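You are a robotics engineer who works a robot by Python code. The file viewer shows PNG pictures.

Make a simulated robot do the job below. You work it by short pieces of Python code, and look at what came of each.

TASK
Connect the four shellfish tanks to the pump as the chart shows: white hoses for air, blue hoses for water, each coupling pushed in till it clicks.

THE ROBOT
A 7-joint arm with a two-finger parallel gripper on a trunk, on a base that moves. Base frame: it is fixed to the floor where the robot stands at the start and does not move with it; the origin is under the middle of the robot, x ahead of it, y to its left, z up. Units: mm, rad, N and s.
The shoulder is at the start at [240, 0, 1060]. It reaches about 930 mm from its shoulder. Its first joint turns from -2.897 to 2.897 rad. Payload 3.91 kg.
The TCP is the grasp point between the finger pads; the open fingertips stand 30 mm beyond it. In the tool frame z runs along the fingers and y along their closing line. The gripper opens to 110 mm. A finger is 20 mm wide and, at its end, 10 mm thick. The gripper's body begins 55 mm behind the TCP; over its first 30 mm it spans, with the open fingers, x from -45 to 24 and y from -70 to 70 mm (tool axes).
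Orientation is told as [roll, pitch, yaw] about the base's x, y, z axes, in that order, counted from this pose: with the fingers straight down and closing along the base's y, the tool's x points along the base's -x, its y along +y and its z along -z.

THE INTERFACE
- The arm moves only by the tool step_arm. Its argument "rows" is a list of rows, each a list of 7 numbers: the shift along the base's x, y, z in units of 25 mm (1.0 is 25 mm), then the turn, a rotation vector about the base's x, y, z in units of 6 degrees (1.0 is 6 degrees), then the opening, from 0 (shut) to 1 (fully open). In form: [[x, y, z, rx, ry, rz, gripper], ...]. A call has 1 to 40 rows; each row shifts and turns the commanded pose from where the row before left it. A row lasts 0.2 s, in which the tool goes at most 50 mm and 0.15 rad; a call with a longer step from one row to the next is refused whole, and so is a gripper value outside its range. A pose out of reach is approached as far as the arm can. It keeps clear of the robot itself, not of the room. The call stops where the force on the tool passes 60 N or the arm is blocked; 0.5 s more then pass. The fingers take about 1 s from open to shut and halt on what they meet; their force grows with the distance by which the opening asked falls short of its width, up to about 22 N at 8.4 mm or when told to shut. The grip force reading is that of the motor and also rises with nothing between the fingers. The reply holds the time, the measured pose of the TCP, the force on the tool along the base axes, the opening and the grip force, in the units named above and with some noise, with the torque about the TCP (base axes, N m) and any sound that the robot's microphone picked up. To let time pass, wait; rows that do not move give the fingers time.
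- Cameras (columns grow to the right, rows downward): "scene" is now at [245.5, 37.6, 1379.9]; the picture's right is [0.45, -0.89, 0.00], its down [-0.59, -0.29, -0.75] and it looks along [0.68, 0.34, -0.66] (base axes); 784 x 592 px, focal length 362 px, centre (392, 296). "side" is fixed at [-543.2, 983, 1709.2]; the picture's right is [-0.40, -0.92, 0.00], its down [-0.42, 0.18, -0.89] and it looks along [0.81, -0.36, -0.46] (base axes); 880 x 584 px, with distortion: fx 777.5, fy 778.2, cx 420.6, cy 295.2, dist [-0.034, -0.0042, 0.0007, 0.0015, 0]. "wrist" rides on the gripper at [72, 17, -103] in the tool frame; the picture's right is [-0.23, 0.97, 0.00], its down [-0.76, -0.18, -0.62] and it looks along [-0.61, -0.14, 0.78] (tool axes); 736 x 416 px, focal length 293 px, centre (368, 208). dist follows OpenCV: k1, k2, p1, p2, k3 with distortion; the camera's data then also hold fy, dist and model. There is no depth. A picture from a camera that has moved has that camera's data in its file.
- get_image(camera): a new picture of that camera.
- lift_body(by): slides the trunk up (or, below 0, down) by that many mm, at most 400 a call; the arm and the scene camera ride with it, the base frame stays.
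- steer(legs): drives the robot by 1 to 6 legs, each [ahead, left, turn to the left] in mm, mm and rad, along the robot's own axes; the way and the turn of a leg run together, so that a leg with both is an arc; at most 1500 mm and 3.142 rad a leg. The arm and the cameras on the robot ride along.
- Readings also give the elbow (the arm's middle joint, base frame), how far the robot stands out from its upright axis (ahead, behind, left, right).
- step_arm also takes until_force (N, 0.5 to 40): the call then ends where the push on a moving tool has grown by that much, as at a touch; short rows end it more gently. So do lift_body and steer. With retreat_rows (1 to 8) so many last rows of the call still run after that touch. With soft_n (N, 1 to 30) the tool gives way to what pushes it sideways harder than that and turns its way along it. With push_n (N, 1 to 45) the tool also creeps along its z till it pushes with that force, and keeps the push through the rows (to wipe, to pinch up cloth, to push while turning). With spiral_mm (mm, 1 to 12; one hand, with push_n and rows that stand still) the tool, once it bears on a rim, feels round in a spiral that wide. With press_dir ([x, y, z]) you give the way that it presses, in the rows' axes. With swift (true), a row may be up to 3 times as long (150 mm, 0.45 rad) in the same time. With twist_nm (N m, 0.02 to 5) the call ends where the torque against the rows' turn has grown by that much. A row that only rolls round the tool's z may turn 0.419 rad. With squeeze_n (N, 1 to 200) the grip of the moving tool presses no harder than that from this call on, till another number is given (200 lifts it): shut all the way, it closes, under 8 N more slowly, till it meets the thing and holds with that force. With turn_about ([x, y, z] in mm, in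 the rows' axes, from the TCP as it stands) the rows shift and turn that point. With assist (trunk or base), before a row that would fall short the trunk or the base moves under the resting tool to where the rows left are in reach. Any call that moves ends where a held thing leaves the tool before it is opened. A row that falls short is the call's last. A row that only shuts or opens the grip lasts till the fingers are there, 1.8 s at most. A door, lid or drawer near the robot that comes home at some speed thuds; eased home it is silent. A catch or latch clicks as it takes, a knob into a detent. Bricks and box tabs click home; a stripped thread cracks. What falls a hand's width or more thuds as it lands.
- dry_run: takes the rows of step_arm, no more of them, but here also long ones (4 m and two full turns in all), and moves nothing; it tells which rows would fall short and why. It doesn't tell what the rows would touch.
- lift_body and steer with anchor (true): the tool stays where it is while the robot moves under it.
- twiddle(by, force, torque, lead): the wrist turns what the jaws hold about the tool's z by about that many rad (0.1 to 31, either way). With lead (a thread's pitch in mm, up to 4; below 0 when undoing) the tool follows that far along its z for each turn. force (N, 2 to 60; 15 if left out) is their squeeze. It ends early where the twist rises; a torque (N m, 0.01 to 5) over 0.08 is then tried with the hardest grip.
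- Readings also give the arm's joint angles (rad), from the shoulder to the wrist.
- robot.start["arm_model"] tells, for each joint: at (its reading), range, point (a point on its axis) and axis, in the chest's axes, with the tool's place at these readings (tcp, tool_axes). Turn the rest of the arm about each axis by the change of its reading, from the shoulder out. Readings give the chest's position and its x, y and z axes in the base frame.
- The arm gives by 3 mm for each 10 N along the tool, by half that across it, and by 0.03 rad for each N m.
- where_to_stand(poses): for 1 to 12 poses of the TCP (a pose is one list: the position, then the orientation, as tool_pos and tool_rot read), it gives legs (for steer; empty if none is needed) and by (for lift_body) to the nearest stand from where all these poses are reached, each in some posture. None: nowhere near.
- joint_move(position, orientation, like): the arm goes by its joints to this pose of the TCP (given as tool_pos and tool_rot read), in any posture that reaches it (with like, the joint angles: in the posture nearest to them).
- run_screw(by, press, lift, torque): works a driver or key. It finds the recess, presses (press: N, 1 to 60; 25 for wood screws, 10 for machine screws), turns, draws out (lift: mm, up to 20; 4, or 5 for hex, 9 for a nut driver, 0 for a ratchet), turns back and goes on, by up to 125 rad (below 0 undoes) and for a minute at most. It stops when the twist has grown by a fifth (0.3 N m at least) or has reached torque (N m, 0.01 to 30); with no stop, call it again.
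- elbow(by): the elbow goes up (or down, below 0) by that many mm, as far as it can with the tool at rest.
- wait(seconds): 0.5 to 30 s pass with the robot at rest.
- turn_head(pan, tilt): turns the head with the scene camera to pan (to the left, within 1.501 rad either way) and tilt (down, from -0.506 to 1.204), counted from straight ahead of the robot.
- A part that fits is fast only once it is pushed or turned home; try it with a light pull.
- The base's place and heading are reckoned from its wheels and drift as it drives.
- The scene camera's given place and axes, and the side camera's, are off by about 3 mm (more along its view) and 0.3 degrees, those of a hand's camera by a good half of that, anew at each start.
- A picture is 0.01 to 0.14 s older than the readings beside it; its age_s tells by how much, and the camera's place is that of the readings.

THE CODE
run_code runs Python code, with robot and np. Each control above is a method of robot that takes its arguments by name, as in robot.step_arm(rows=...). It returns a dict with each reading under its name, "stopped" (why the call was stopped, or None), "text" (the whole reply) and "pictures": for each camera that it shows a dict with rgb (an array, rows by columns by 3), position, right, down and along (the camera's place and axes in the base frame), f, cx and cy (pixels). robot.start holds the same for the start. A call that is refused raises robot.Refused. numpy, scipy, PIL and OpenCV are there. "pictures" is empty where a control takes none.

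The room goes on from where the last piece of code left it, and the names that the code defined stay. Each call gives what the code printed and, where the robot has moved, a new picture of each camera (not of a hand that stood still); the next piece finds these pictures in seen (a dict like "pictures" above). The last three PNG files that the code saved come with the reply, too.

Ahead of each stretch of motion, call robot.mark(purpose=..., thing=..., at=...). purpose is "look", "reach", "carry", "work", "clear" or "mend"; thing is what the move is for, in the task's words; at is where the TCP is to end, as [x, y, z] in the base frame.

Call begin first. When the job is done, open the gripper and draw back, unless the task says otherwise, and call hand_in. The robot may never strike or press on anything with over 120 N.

Request:
begin()

```text
The code runs in /workdir/runs/start0.
t: 0.0
tool_pos: [393.5, 278.4, 1230.8]
tool_rot: [-0.001, 0.001, -0.001]
ft_force: [0.5, -0.1, -0.2]
wrist_torque: [0.05, -0.03, -0.01]
gripper_width: 110.1
grasp_force: 0.0
joint angles: [0.091, 2.094, -0.838, 1.841, -0.791, 2.011, -1.004]
elbow: [538.5, -1.4, 1260.1]
trunk travel left (down, up): [-575.0, 107.0]
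robot x, y, heading: [-0.2, -5.8, -0.005]
stands out: [619.0, 340.0, 348.0, 340.0]
chest position: [139.5, 0.2, 1060.5]
chest axes: [[1.0, 0.0, 0.0], [0.0, 1.0, 0.0], [0.0, 0.0, 1.0]]
head pan, tilt: [0.463, 0.716]
at 0 s; pictures: scene, wrist, side
```

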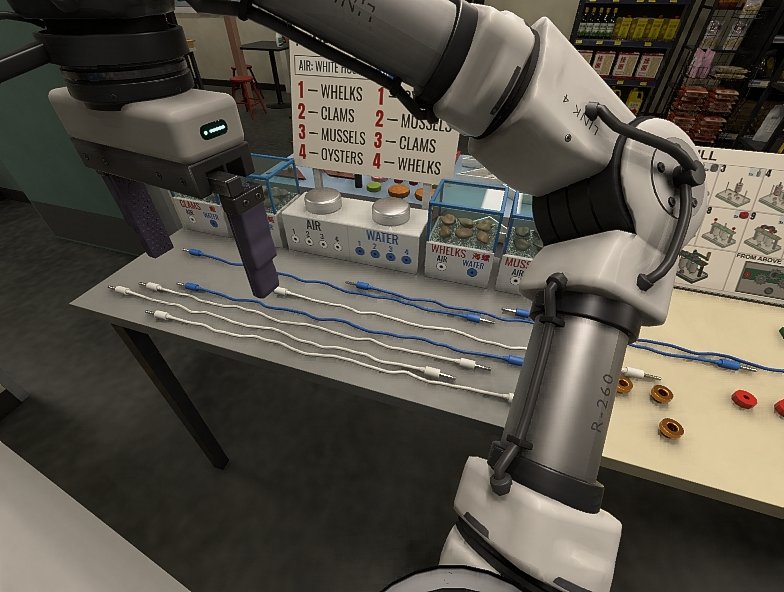

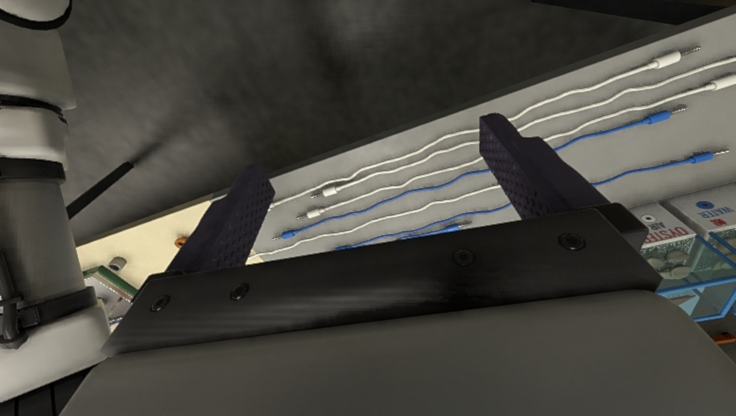

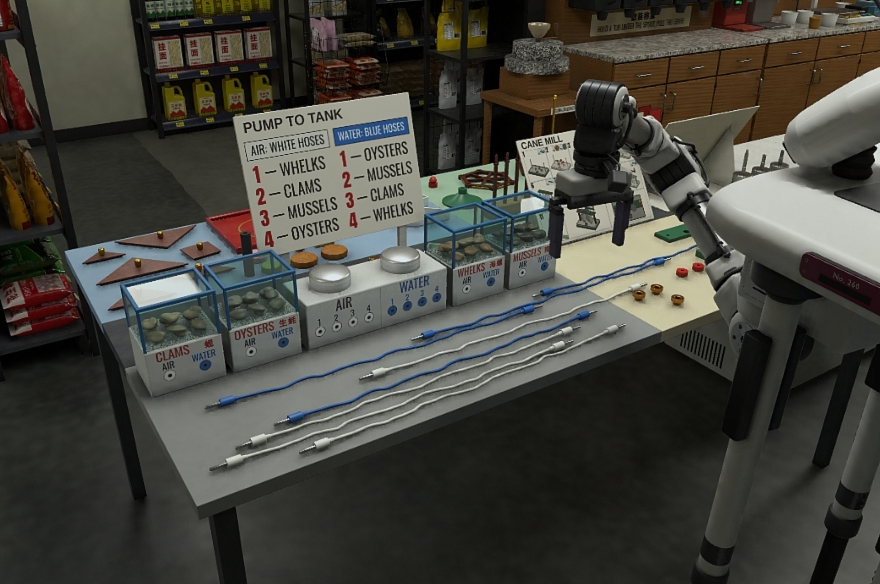

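```python
import numpy as np, cv2, json
from PIL import Image
print(robot.start.keys())
for k,v in robot.start.items():
    if k not in('pictures','text'): print(k, v)
for n,p in robot.start['pictures'].items():
    print(n,{k:(v if k!='rgb' else v.shape) for k,v in p.items()})
P0=robot.start['pictures']
def crop(p,x0,y0,x1,y1,s,name):
    im=Image.fromarray(p['rgb'][y0:y1,x0:x1]).resize((int((x1-x0)*s),int((y1-y0)*s)),Image.BICUBIC)
    im.save(name)
crop(P0['side'],110,80,700,500,2.5,'a.png')
crop(P0['scene'],60,20,784,450,2.2,'b.png')
```

```text
dict_keys(['stopped', 'text', 't', 'tool_pos', 'tool_rot', 'ft_force', 'wrist_torque', 'gripper_width', 'grasp_force', 'joint angles', 'elbow', 'trunk travel left (down, up)', 'robot x, y, heading', 'stands out', 'chest position', 'chest axes', 'head pan, tilt', 'pictures', 'arm_model'])
stopped None
t 0.0
tool_pos [393.5, 278.4, 1230.8]
tool_rot [-0.001, 0.001, -0.001]
ft_force [0.5, -0.1, -0.2]
wrist_torque [0.05, -0.03, -0.01]
gripper_width 110.1
grasp_force 0.0
joint angles [0.091, 2.094, -0.838, 1.841, -0.791, 2.011, -1.004]
elbow [538.5, -1.4, 1260.1]
trunk travel left (down, up) [-575.0, 107.0]
robot x, y, heading [-0.2, -5.8, -0.005]
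stands out [619.0, 340.0, 348.0, 340.0]
chest position [139.5, 0.2, 1060.5]
chest axes [[1.0, 0.0, 0.0], [0.0, 1.0, 0.0], [0.0, 0.0, 1.0]]
head pan, tilt [0.463, 0.716]
arm_model {'at': [0.09111, 2.0937, -0.83741, 1.84167, -0.79081, 2.00992, -1.00339], 'range': [[-2.86234, 2.86234], [-1.15192, 2.16421], [-2.56563, 2.56563], [0.03491, 2.56563], [-2.86234, 2.86234], [-2.00713, 2.00713], [-3.00197, 3.00197]], 'point': [[100.0, 0.0, 100.0], [100.0, 0.0, 0.0], [193.2, -8.5, 53.9], [401.3, -1.2, 200.2], [372.0, 91.3, 271.7], [253.0, 278.1, 375.8], [252.9, 278.1, 305.8]], 'axis': [[0.0, 0.0, -1.0], [-0.091, -0.9958, 0.0], [0.8628, -0.0789, 0.4993], [-0.4303, -0.6329, 0.6436], [-0.4864, 0.7632, 0.4253], [-0.8432, -0.5376, 0.0004], [-0.0004, -0.0001, -1.0]], 'slides': [False, False, False, False, False, False, False], 'tcp': [252.9, 278.1, 170.8], 'tool_axes': [[-1.0, -0.0002, 0.0004], [-0.0002, 1.0, -0.0001], [-0.0004, -0.0001, -1.0]]}
scene {'position': array([ 245.5,   37.6, 1379.9]), 'right': array([ 0.4463, -0.8949,  0.    ]), 'down': array([-0.5869, -0.2927, -0.7549]), 'along': array([ 0.6756,  0.3369, -0.6558]), 'f': 362.0, 'cx': 392.0, 'cy': 296.0, 'age_s': 0.046, 'rgb': (592, 784, 3)}
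wrist {'position': array([ 319.1,  294.4, 1335.3]), 'right': array([0.2268, 0.9739, 0.0011]), 'down': array([ 0.7613, -0.1781,  0.6235]), 'along': array([ 0.6074, -0.1406, -0.7819]), 'f': 293.3, 'cx': 368.0, 'cy': 208.0, 'age_s': 0.041, 'rgb': (416, 736, 3)}
side {'position': array([-543.2,  983. , 1709.2]), 'right': array([-0.4025, -0.9154,  0.    ]), 'down': array([-0.4172,  0.1835, -0.8901]), 'along': array([ 0.8148, -0.3583, -0.4558]), 'f': 777.5, 'cx': 420.6, 'cy': 295.2, 'fy': 778.2, 'dist': array([-0.034 , -0.0042,  0.0007,  0.0015,  0.    ]), 'model': 'radial', 'age_s': 0.043, 'rgb': (584, 880, 3)}
at 0 s; pictures: a.png, b.png
```

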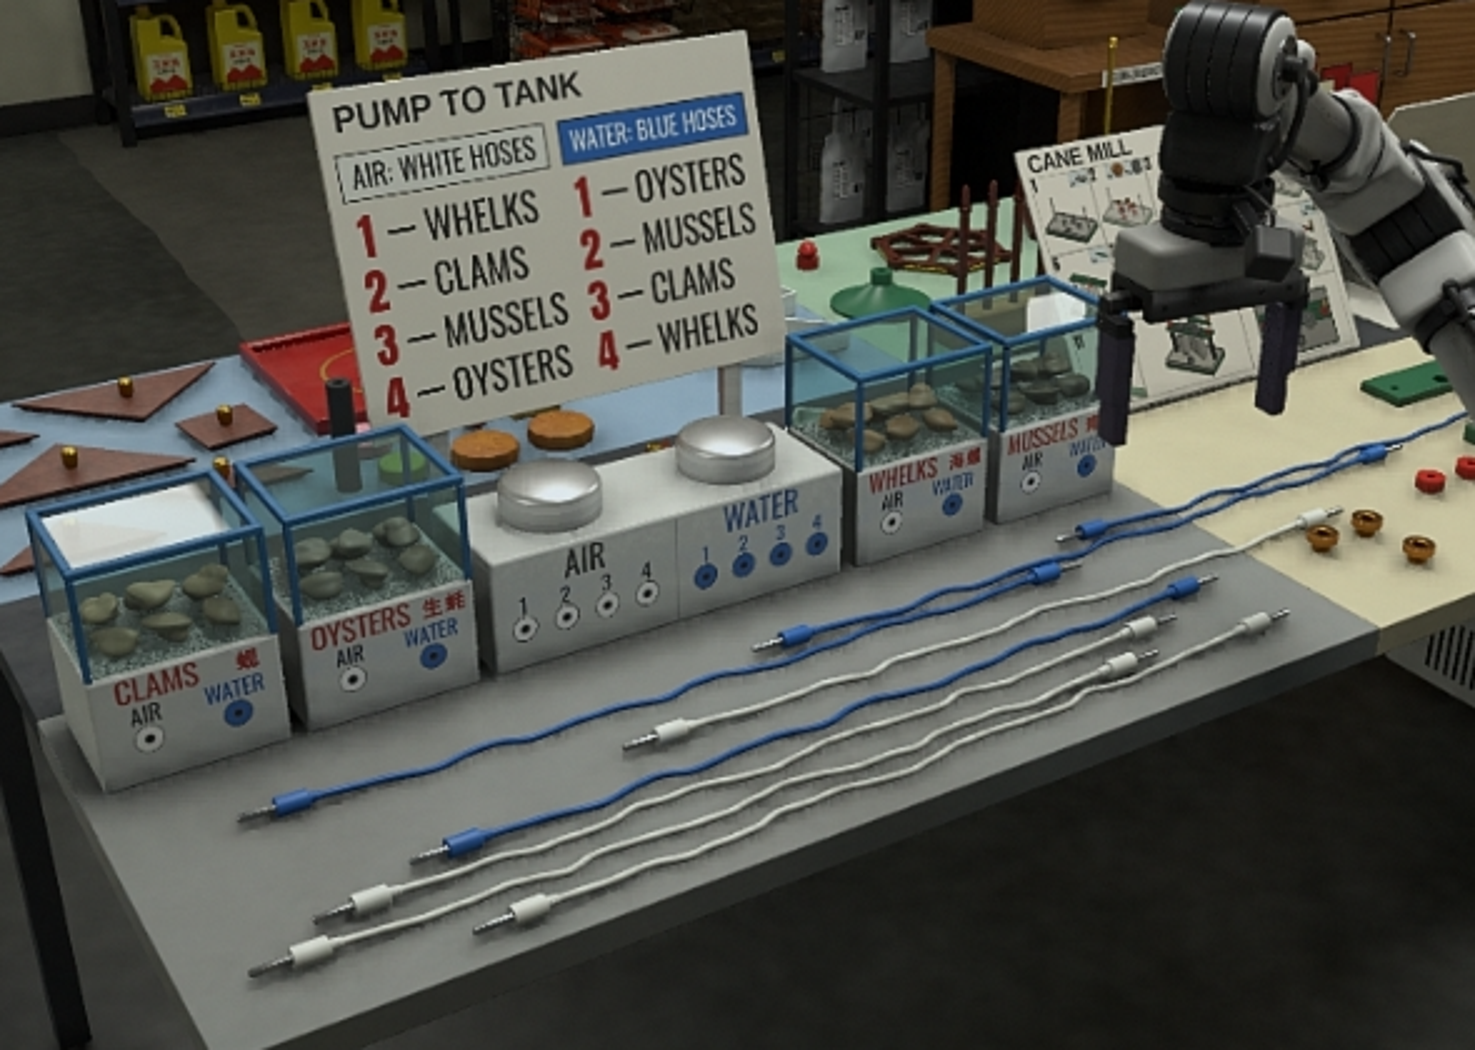

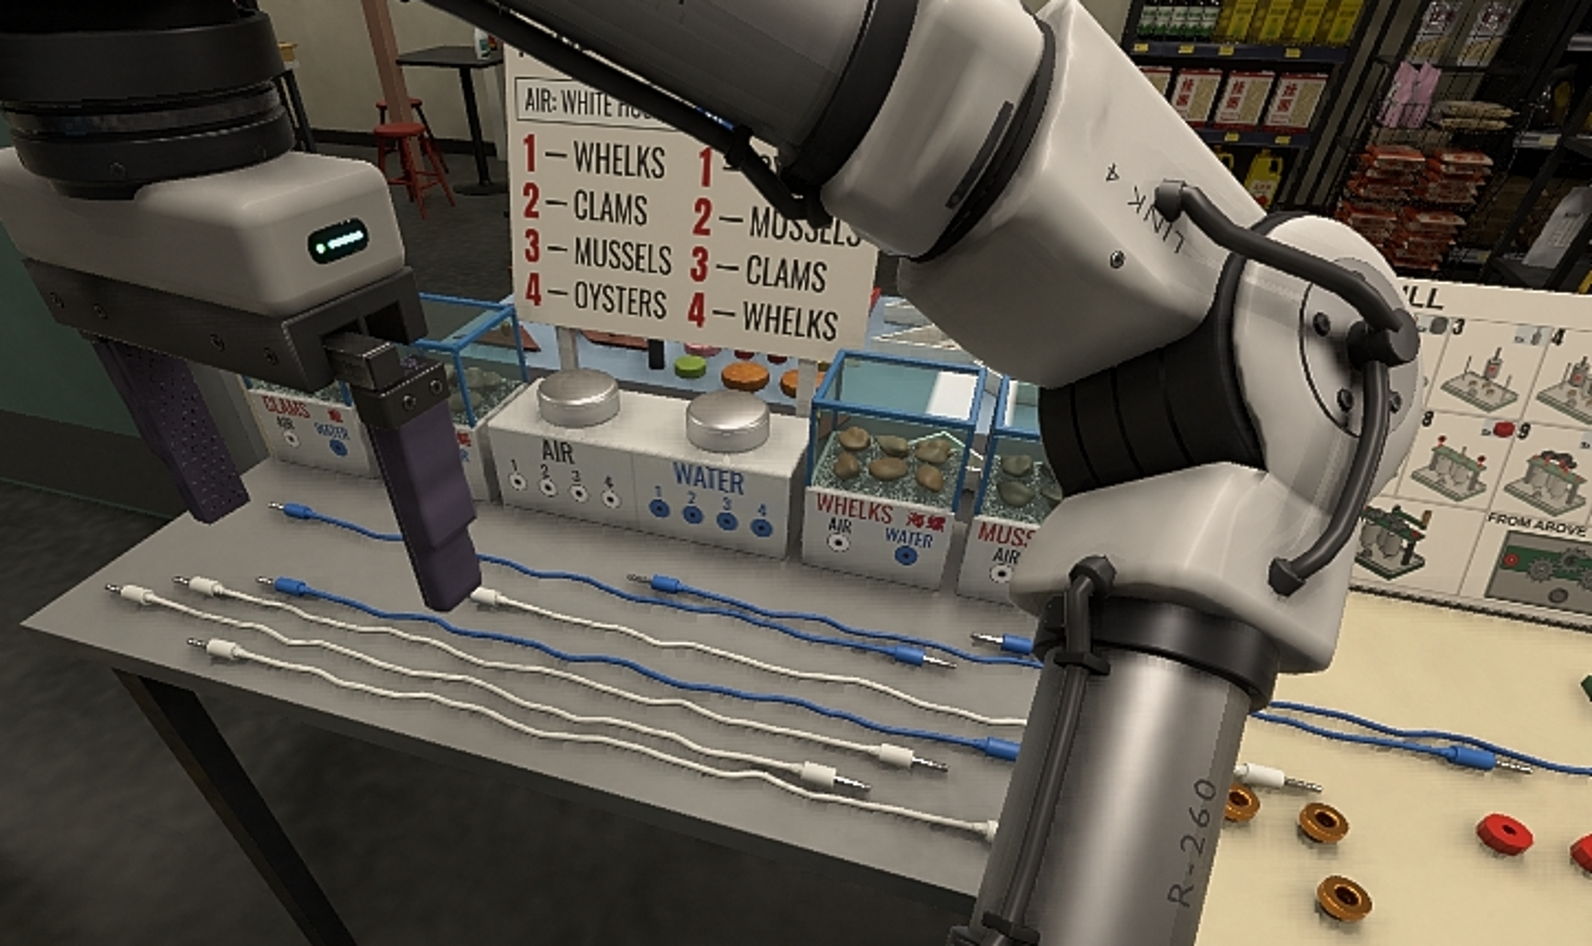

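```python
from PIL import ImageDraw
from scipy.spatial.transform import Rotation as Rot
from scipy.optimize import least_squares
np.set_printoptions(precision=1,suppress=True,linewidth=160)
def Kd(p):
    return np.array([[p['f'],0,p['cx']],[0,p.get('fy',p['f']),p['cy']],[0,0,1.]]), np.array(p.get('dist',np.zeros(5)),float)
def Rc(p): return np.array([p['right'],p['down'],p['along']],float)
def ray(p,uv):
    K,d=Kd(p)
    x=cv2.undistortPoints(np.array([[uv]],float),K,d)[0,0]
    v=Rc(p).T@np.array([x[0],x[1],1.]); return np.array(p['position'],float), v/np.linalg.norm(v)
def proj(p,X):
    X=np.atleast_2d(np.array(X,float)); K,d=Kd(p)
    Xc=(X-np.array(p['position']))@Rc(p).T
    uv,_=cv2.projectPoints(Xc,np.zeros(3),np.zeros(3),K,d)
    return uv[:,0,:].squeeze()
def tri(obs):
    A=np.zeros((3,3));b=np.zeros(3)
    for p,uv in obs:
        o,v=ray(p,uv);M=np.eye(3)-np.outer(v,v);A+=M;b+=M@o
    X=np.linalg.solve(A,b)
    return X,[np.round(proj(p,X)-np.array(uv),1) for p,uv in obs]
def onz(p,uv,z):
    o,v=ray(p,uv); return o+v*(z-o[2])/v[2]
def onplane(p,uv,P,n):
    o,v=ray(p,uv); return o+v*((np.array(P)-o)@n)/(v@n)
def zoom(p,x0,y0,x1,y1,s,name,step=10,pts=None,ret=False):
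    rgb=p['rgb'] if isinstance(p,dict) else p
    x0=max(0,int(x0));y0=max(0,int(y0));x1=min(rgb.shape[1],int(x1));y1=min(rgb.shape[0],int(y1))
    im=Image.fromarray(rgb[y0:y1,x0:x1]).resize((int((x1-x0)*s),int((y1-y0)*s)),Image.BICUBIC)
    d=ImageDraw.Draw(im)
    for x in range((x0//step+1)*step,x1,step):
        X=(x-x0+.5)*s; d.line([X,0,X,8],fill=(255,255,0)); d.text((X+2,8),str(x),fill=(255,255,0))
    for y in range((y0//step+1)*step,y1,step):
        Y=(y-y0+.5)*s; d.line([0,Y,8,Y],fill=(255,255,0)); d.text((10,Y-5),str(y),fill=(255,255,0))
    if pts is not None:
        for u,v in np.atleast_2d(pts):
            X=(u-x0+.5)*s;Y=(v-y0+.5)*s
            d.line([X-5,Y,X+5,Y],fill=(255,0,0));d.line([X,Y-5,X,Y+5],fill=(255,0,0))
    if ret: return im
    im.save(name)
def darkc(p,uv,r=2,it=3):
    g=p['rgb'].astype(float).mean(2) if False else p['rgb'].astype(float).max(2)
    u,v=uv
    for _ in range(it):
        x0=int(round(u));y0=int(round(v))
        w=g[y0-r:y0+r+1,x0-r:x0+r+1]
        ww=np.clip((np.percentile(w,60)-w),0,None)**1.5
        yy,xx=np.mgrid[y0-r:y0+r+1,x0-r:x0+r+1]
        u=(ww*xx).sum()/ww.sum();v=(ww*yy).sum()/ww.sum()
    return np.array([u,v])
zoom(P0['side'],140,260,360,410,7,'a.png')
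zoom(P0['side'],360,220,580,370,7,'b.png')
zoom(P0['scene'],170,180,540,310,4.2,'c.png')
```

```text
at 0 s; pictures: a.png, b.png, c.png
```

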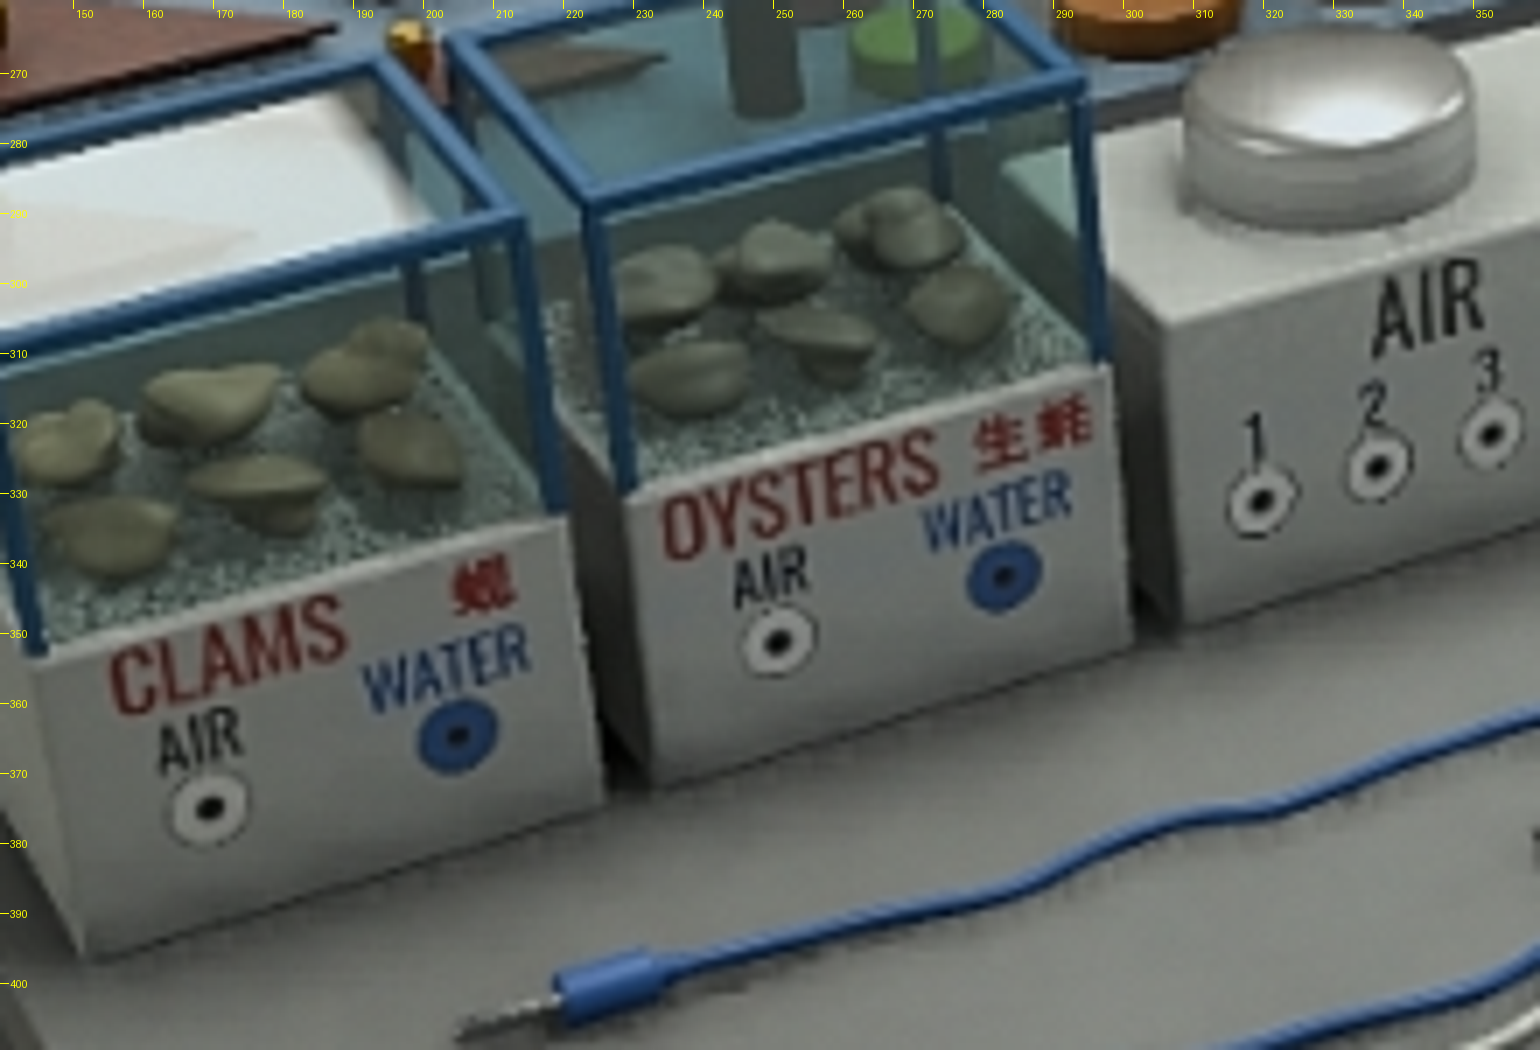

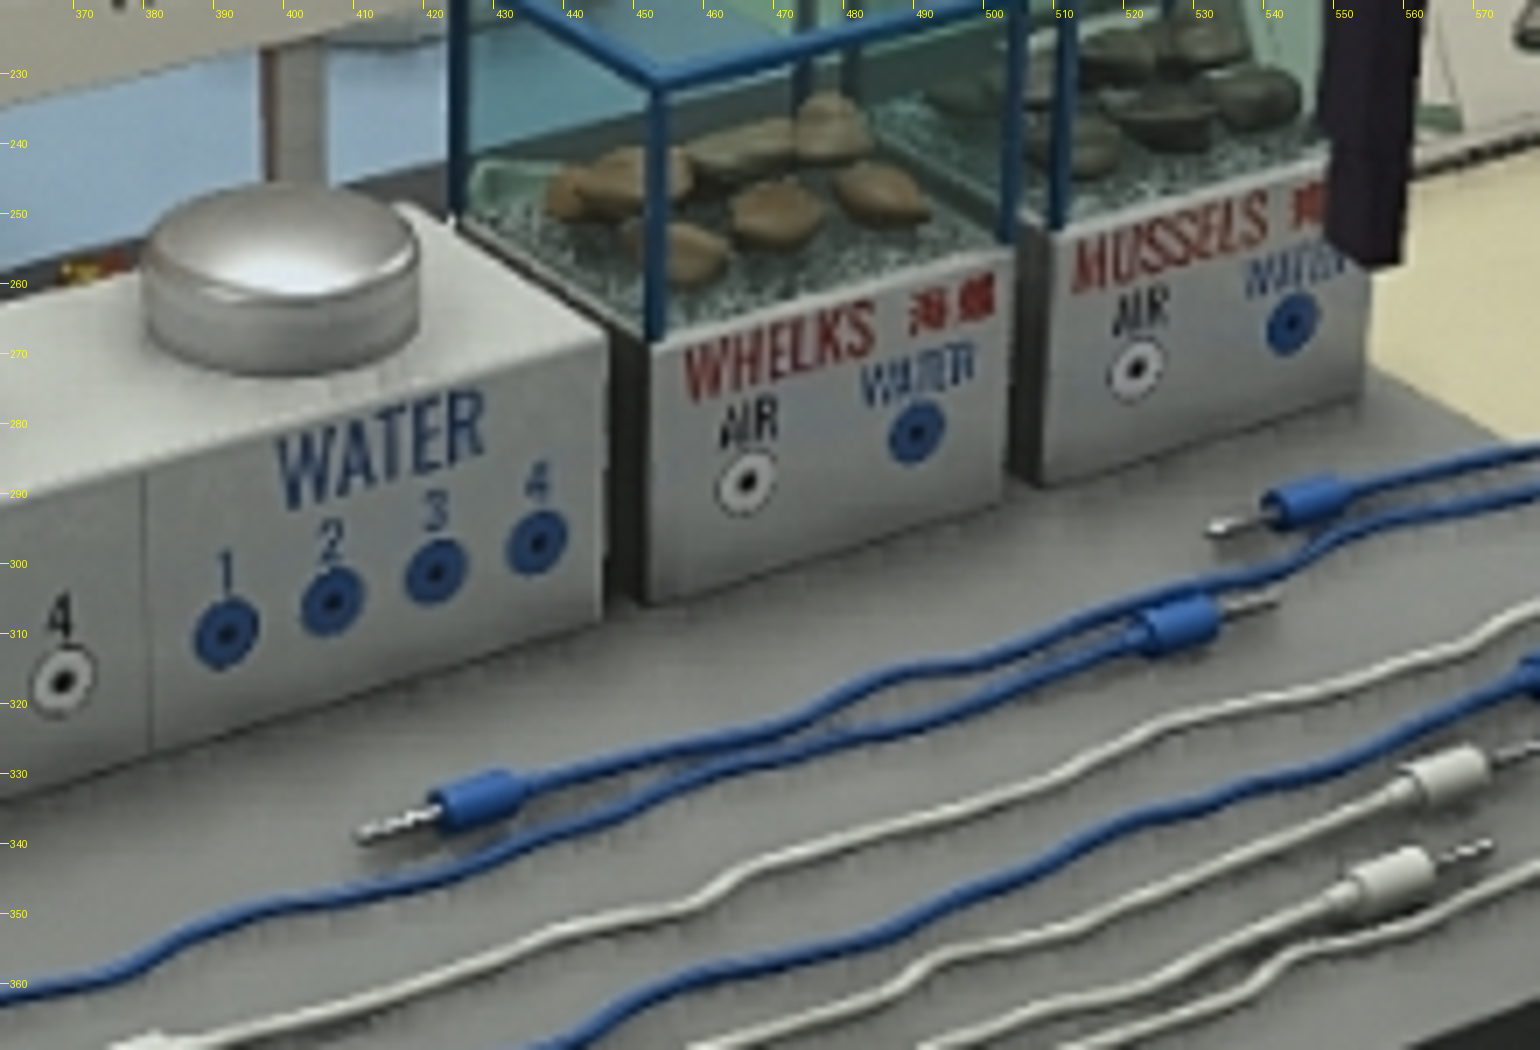

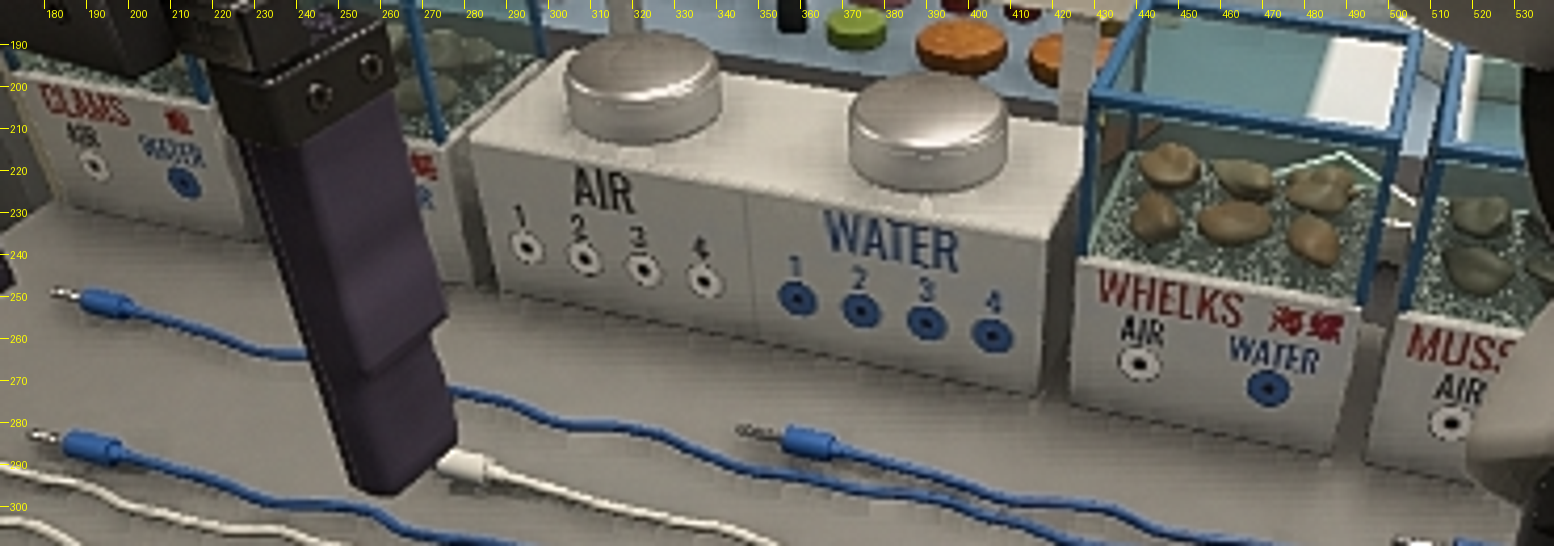

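```python
S=P0['side'];C=P0['scene']
side_uv={'CA':(169.5,375),'CW':(205,364.7),'OA':(250.7,351.3),'OW':(282.8,341.8),'A1':(319.8,331),'A2':(336.3,326.2),'A3':(352.5,321.6),'A4':(368.4,317),
'W1':(391.7,310),'W2':(407,305.4),'W3':(421.8,301.2),'W4':(436.4,297),'KA':(466.3,288.4),'KW':(490.3,281.3),'MA':(521.8,272.2),'MW':(544,265.7)}
sc_uv={'CA':(192,218.7),'CW':(213.5,223),'A1':(295,238.2),'A2':(309,240.8),'A3':(323,243.6),'A4':(337.3,246.3),'W1':(359.4,250.5),'W2':(374.5,253.5),'W3':(390,256.4),'W4':(405.7,259.3),'KA':(440.8,266),'KW':(471.5,271.8),'MA':(515,280.2)}
side_uv={k:darkc(S,v) for k,v in side_uv.items()}
sc_uv={k:darkc(C,v) for k,v in sc_uv.items()}
port0={}
for k in sc_uv:
    X,r=tri([(S,side_uv[k]),(C,sc_uv[k])]);port0[k]=X;print(k,X,r,side_uv[k],sc_uv[k])
for nm,a,b in [('pump bl',(308,349.2),(288,248.5)),('pump br',(445.7,308),(416.5,274)),('pump tl',(306.5,305.7),(282,213.3)),('pump tr',(446.3,268),(418,236)),('whelk top',(453.3,231.3),(430,201.5)),
 ('plug',(428.3,334),(362.3,284.4)),('plug2',(226.5,400.5),(194.5,251.3)),('tblcorner',(197,507),(70,302.5))]:
    print(nm,*tri([(S,a),(C,b)]))
zoom(S,190,380,400,490,7,'a.png')
zoom(S,500,230,740,370,6,'b.png')
zoom(C,60,230,300,340,6,'c.png')
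```

```text
CA [793.4 919.8 894.3] [array([0.7, 1.8]), array([ 0. , -1.3])] [169.6 375. ] [191.9 219. ]
CW [804.2 850.6 893.9] [array([0.7, 1.7]), array([ 0. , -1.4])] [205.  364.7] [213.5 223.1]
A1 [838.7 605.5 895.1] [array([0.6, 1.6]), array([ 0.1, -1.5])] [319.8 331.1] [295.1 238.4]
A2 [844.1 567.  895.2] [array([0.7, 1.6]), array([ 0.1, -1.5])] [336.3 326.3] [308.9 241.1]
A3 [849.1 528.7 895.2] [array([0.7, 1.7]), array([ 0.1, -1.6])] [352.6 321.6] [322.8 243.9]
A4 [853.8 490.4 895.6] [array([0.7, 1.8]), array([ 0.1, -1.7])] [368.6 317. ] [336.9 246.8]
W1 [861.6 432.4 895.9] [array([0.7, 1.7]), array([ 0.1, -1.7])] [392.  310.2] [359.1 251. ]
W2 [866.3 394.1 896.4] [array([0.8, 1.8]), array([ 0.2, -1.8])] [407.2 305.7] [374.1 254. ]
W3 [873.6 355.3 896.1] [array([0.6, 1.5]), array([ 0.1, -1.6])] [421.9 301.5] [390.2 256.4]
W4 [878.2 317.  896.7] [array([0.7, 1.5]), array([ 0.1, -1.6])] [436.5 297.2] [405.8 259.5]
KA [890.  235.1 896.9] [array([0.7, 1.7]), array([ 0.2, -1.8])] [466.3 288.3] [440.9 266.3]
KW [899.4 166.4 897.1] [array([0.7, 1.6]), array([ 0.2, -1.8])] [490.5 281.4] [471.5 272.1]
MA [911.7  73.6 898.1] [array([0.8, 1.6]), array([ 0.2, -2. ])] [521.9 272.2] [515.2 280.4]
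pump bl [835.9 634.1 858.8] [array([0.8, 1.8]), array([ 0.1, -1.6])]
pump br [883.2 290.5 860.4] [array([0.8, 1.6]), array([ 0.1, -1.7])]
pump tl [838.  629.9 960.3] [array([0.7, 2. ]), array([ 0.1, -1.8])]
pump tr [882.8 291.6 963.6] [array([0.5, 1.4]), array([ 0.2, -1.5])]
whelk top [ 890.3  272.5 1046.1] [array([0.4, 1.6]), array([ 0.3, -1.8])]
plug [783.3 380.4 866.7] [array([0.5, 1. ]), array([ 0.1, -1.1])]
plug2 [711.1 830.5 864.3] [array([0.6, 1.2]), array([ 0., -1.])]
tblcorner [458.2 930.  851. ] [array([0.3, 0.5]), array([ 0. , -0.4])]
at 0 s; pictures: a.png, b.png, c.png
```

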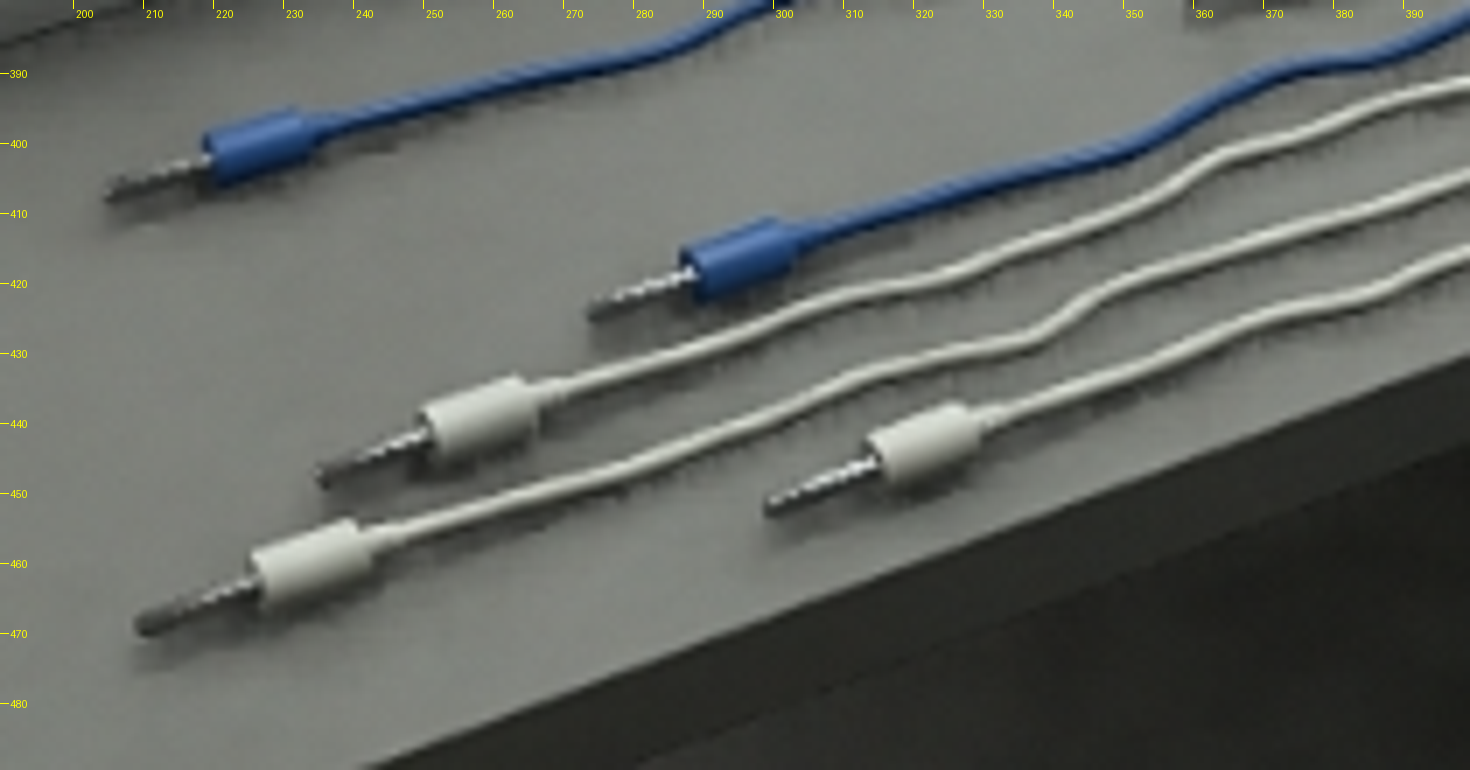

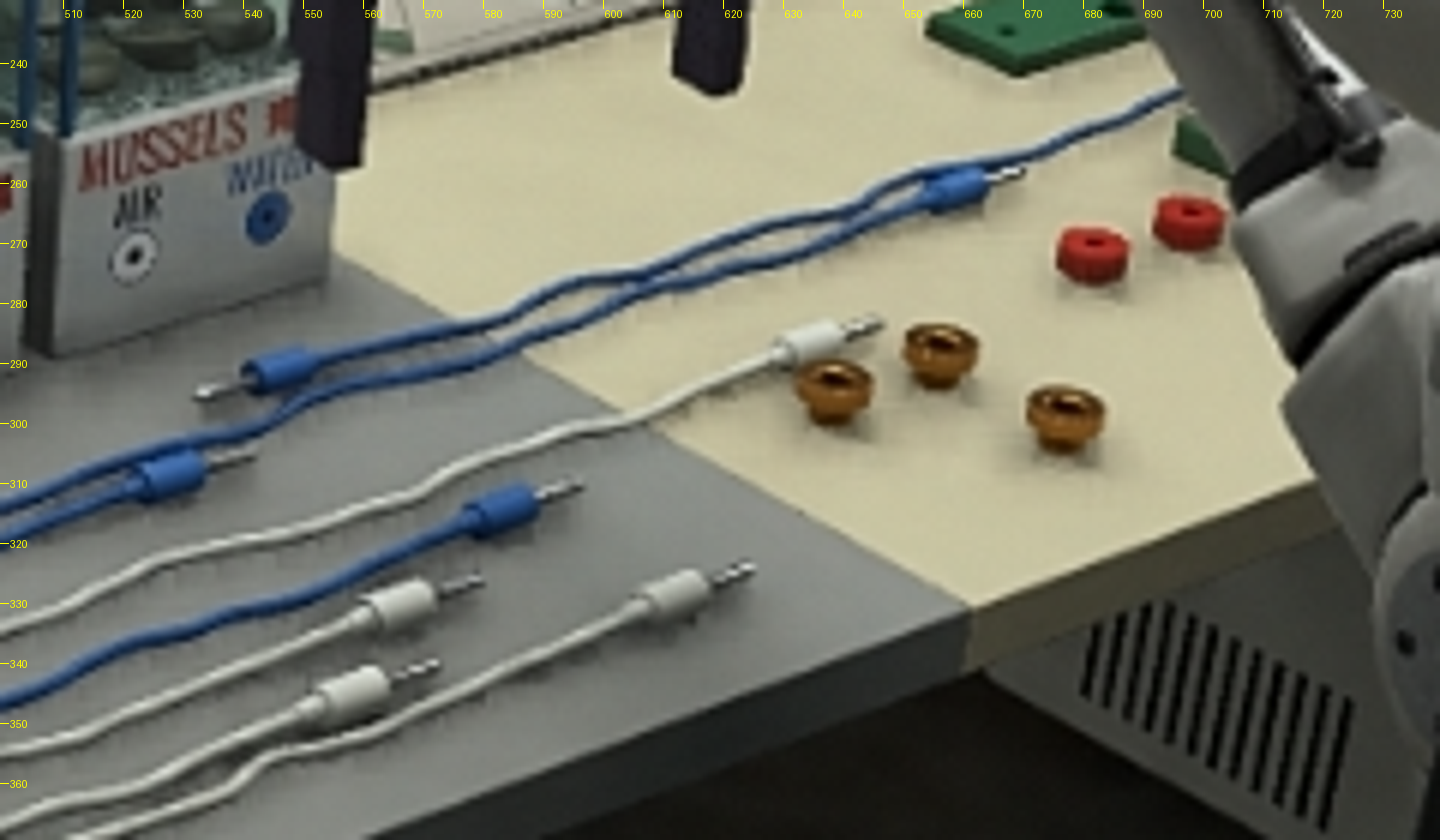

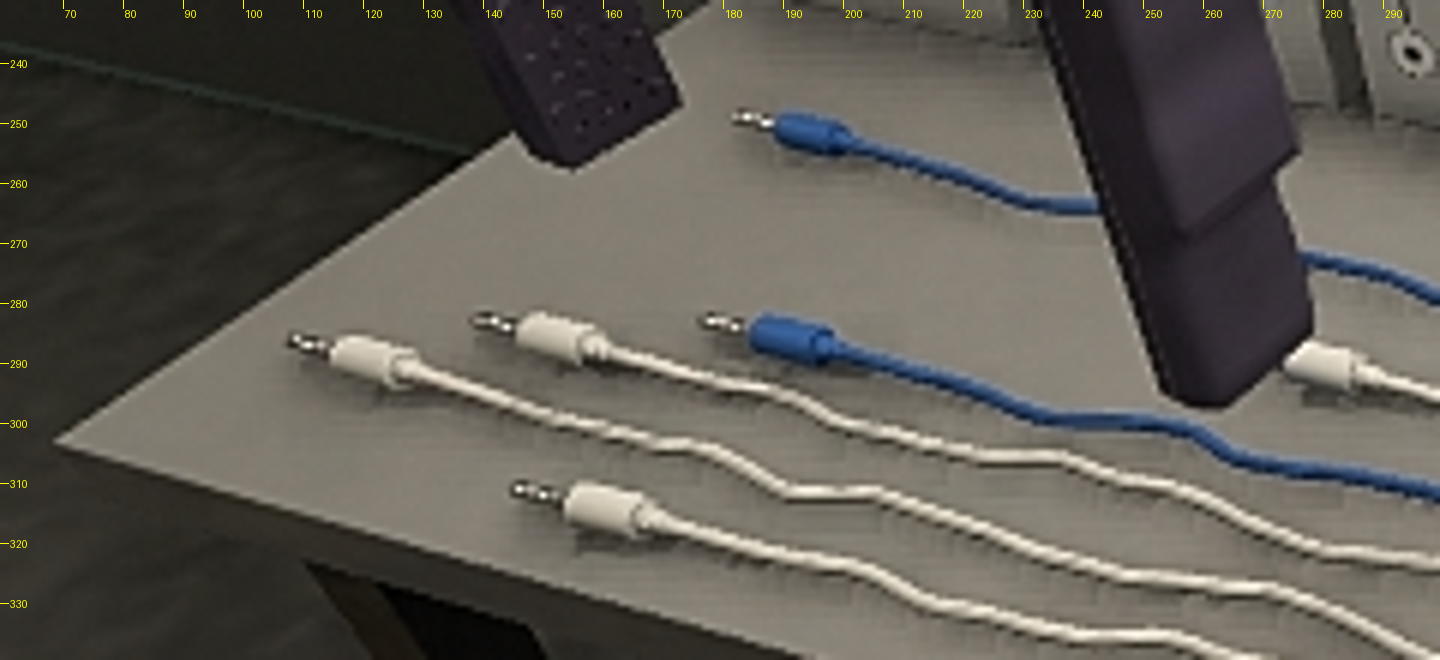

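```python
Wp=P0['wrist']
zoom(Wp,600,30,736,260,6,'a.png')
zoom(Wp,240,150,500,270,6,'b.png')
def topdown(p,z,xr=(420,1000),yr=(-700,1050),s=0.9,name=None,grid=100):
    xs=np.arange(xr[1],xr[0],-1/s);ys=np.arange(yr[1],yr[0],-1/s)
    X,Y=np.meshgrid(xs,ys,indexing='ij')
    pts=np.c_[X.ravel(),Y.ravel(),np.full(X.size,z)]
    Xc=(pts-np.array(p['position']))@Rc(p).T
    K,d=Kd(p); x=Xc[:,0]/Xc[:,2];y=Xc[:,1]/Xc[:,2];r2=x*x+y*y
    rad=1+d[0]*r2+d[1]*r2*r2
    xd=x*rad+2*d[2]*x*y+d[3]*(r2+2*x*x);yd=y*rad+d[2]*(r2+2*y*y)+2*d[3]*x*y
    u=K[0,0]*xd+K[0,2];v=K[1,1]*yd+K[1,2];u[Xc[:,2]<10]=-10
    im=cv2.remap(p['rgb'],u.reshape(X.shape).astype(np.float32),v.reshape(X.shape).astype(np.float32),cv2.INTER_CUBIC)
    im=Image.fromarray(im);dr=ImageDraw.Draw(im)
    for x in range(int(np.ceil(xr[0]/grid))*grid,int(xr[1]),grid):
        Y=(xr[1]-x)*s;dr.line([0,Y,10,Y],fill=(255,255,0));dr.text((12,Y-5),str(x),fill=(255,255,0))
        for y in range(int(np.ceil(yr[0]/grid))*grid,int(yr[1]),grid):
            Xx=(yr[1]-y)*s;dr.line([Xx-2,Y,Xx+2,Y],fill=(255,255,0));dr.line([Xx,Y-2,Xx,Y+2],fill=(255,255,0))
    for y in range(int(np.ceil(yr[0]/grid))*grid,int(yr[1]),grid):
        Xx=(yr[1]-y)*s;dr.line([Xx,0,Xx,10],fill=(255,255,0));dr.text((Xx+2,10),str(y),fill=(255,255,0))
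    if name: im.save(name)
    return im
def vstack(ims,name):
    W=max(i.width for i in ims);H=sum(i.height for i in ims);o=Image.new('RGB',(W,H));y=0
    for i in ims:o.paste(i,(0,y));y+=i.height
    o.save(name)
def hstack(ims,name):
    W=sum(i.width for i in ims);H=max(i.height for i in ims);o=Image.new('RGB',(W,H));x=0
    for i in ims:o.paste(i,(x,0));x+=i.width
    o.save(name)
vstack([topdown(S,862),topdown(C,862)],'c.png')
```

```text
at 0 s; pictures: a.png, b.png, c.png
```

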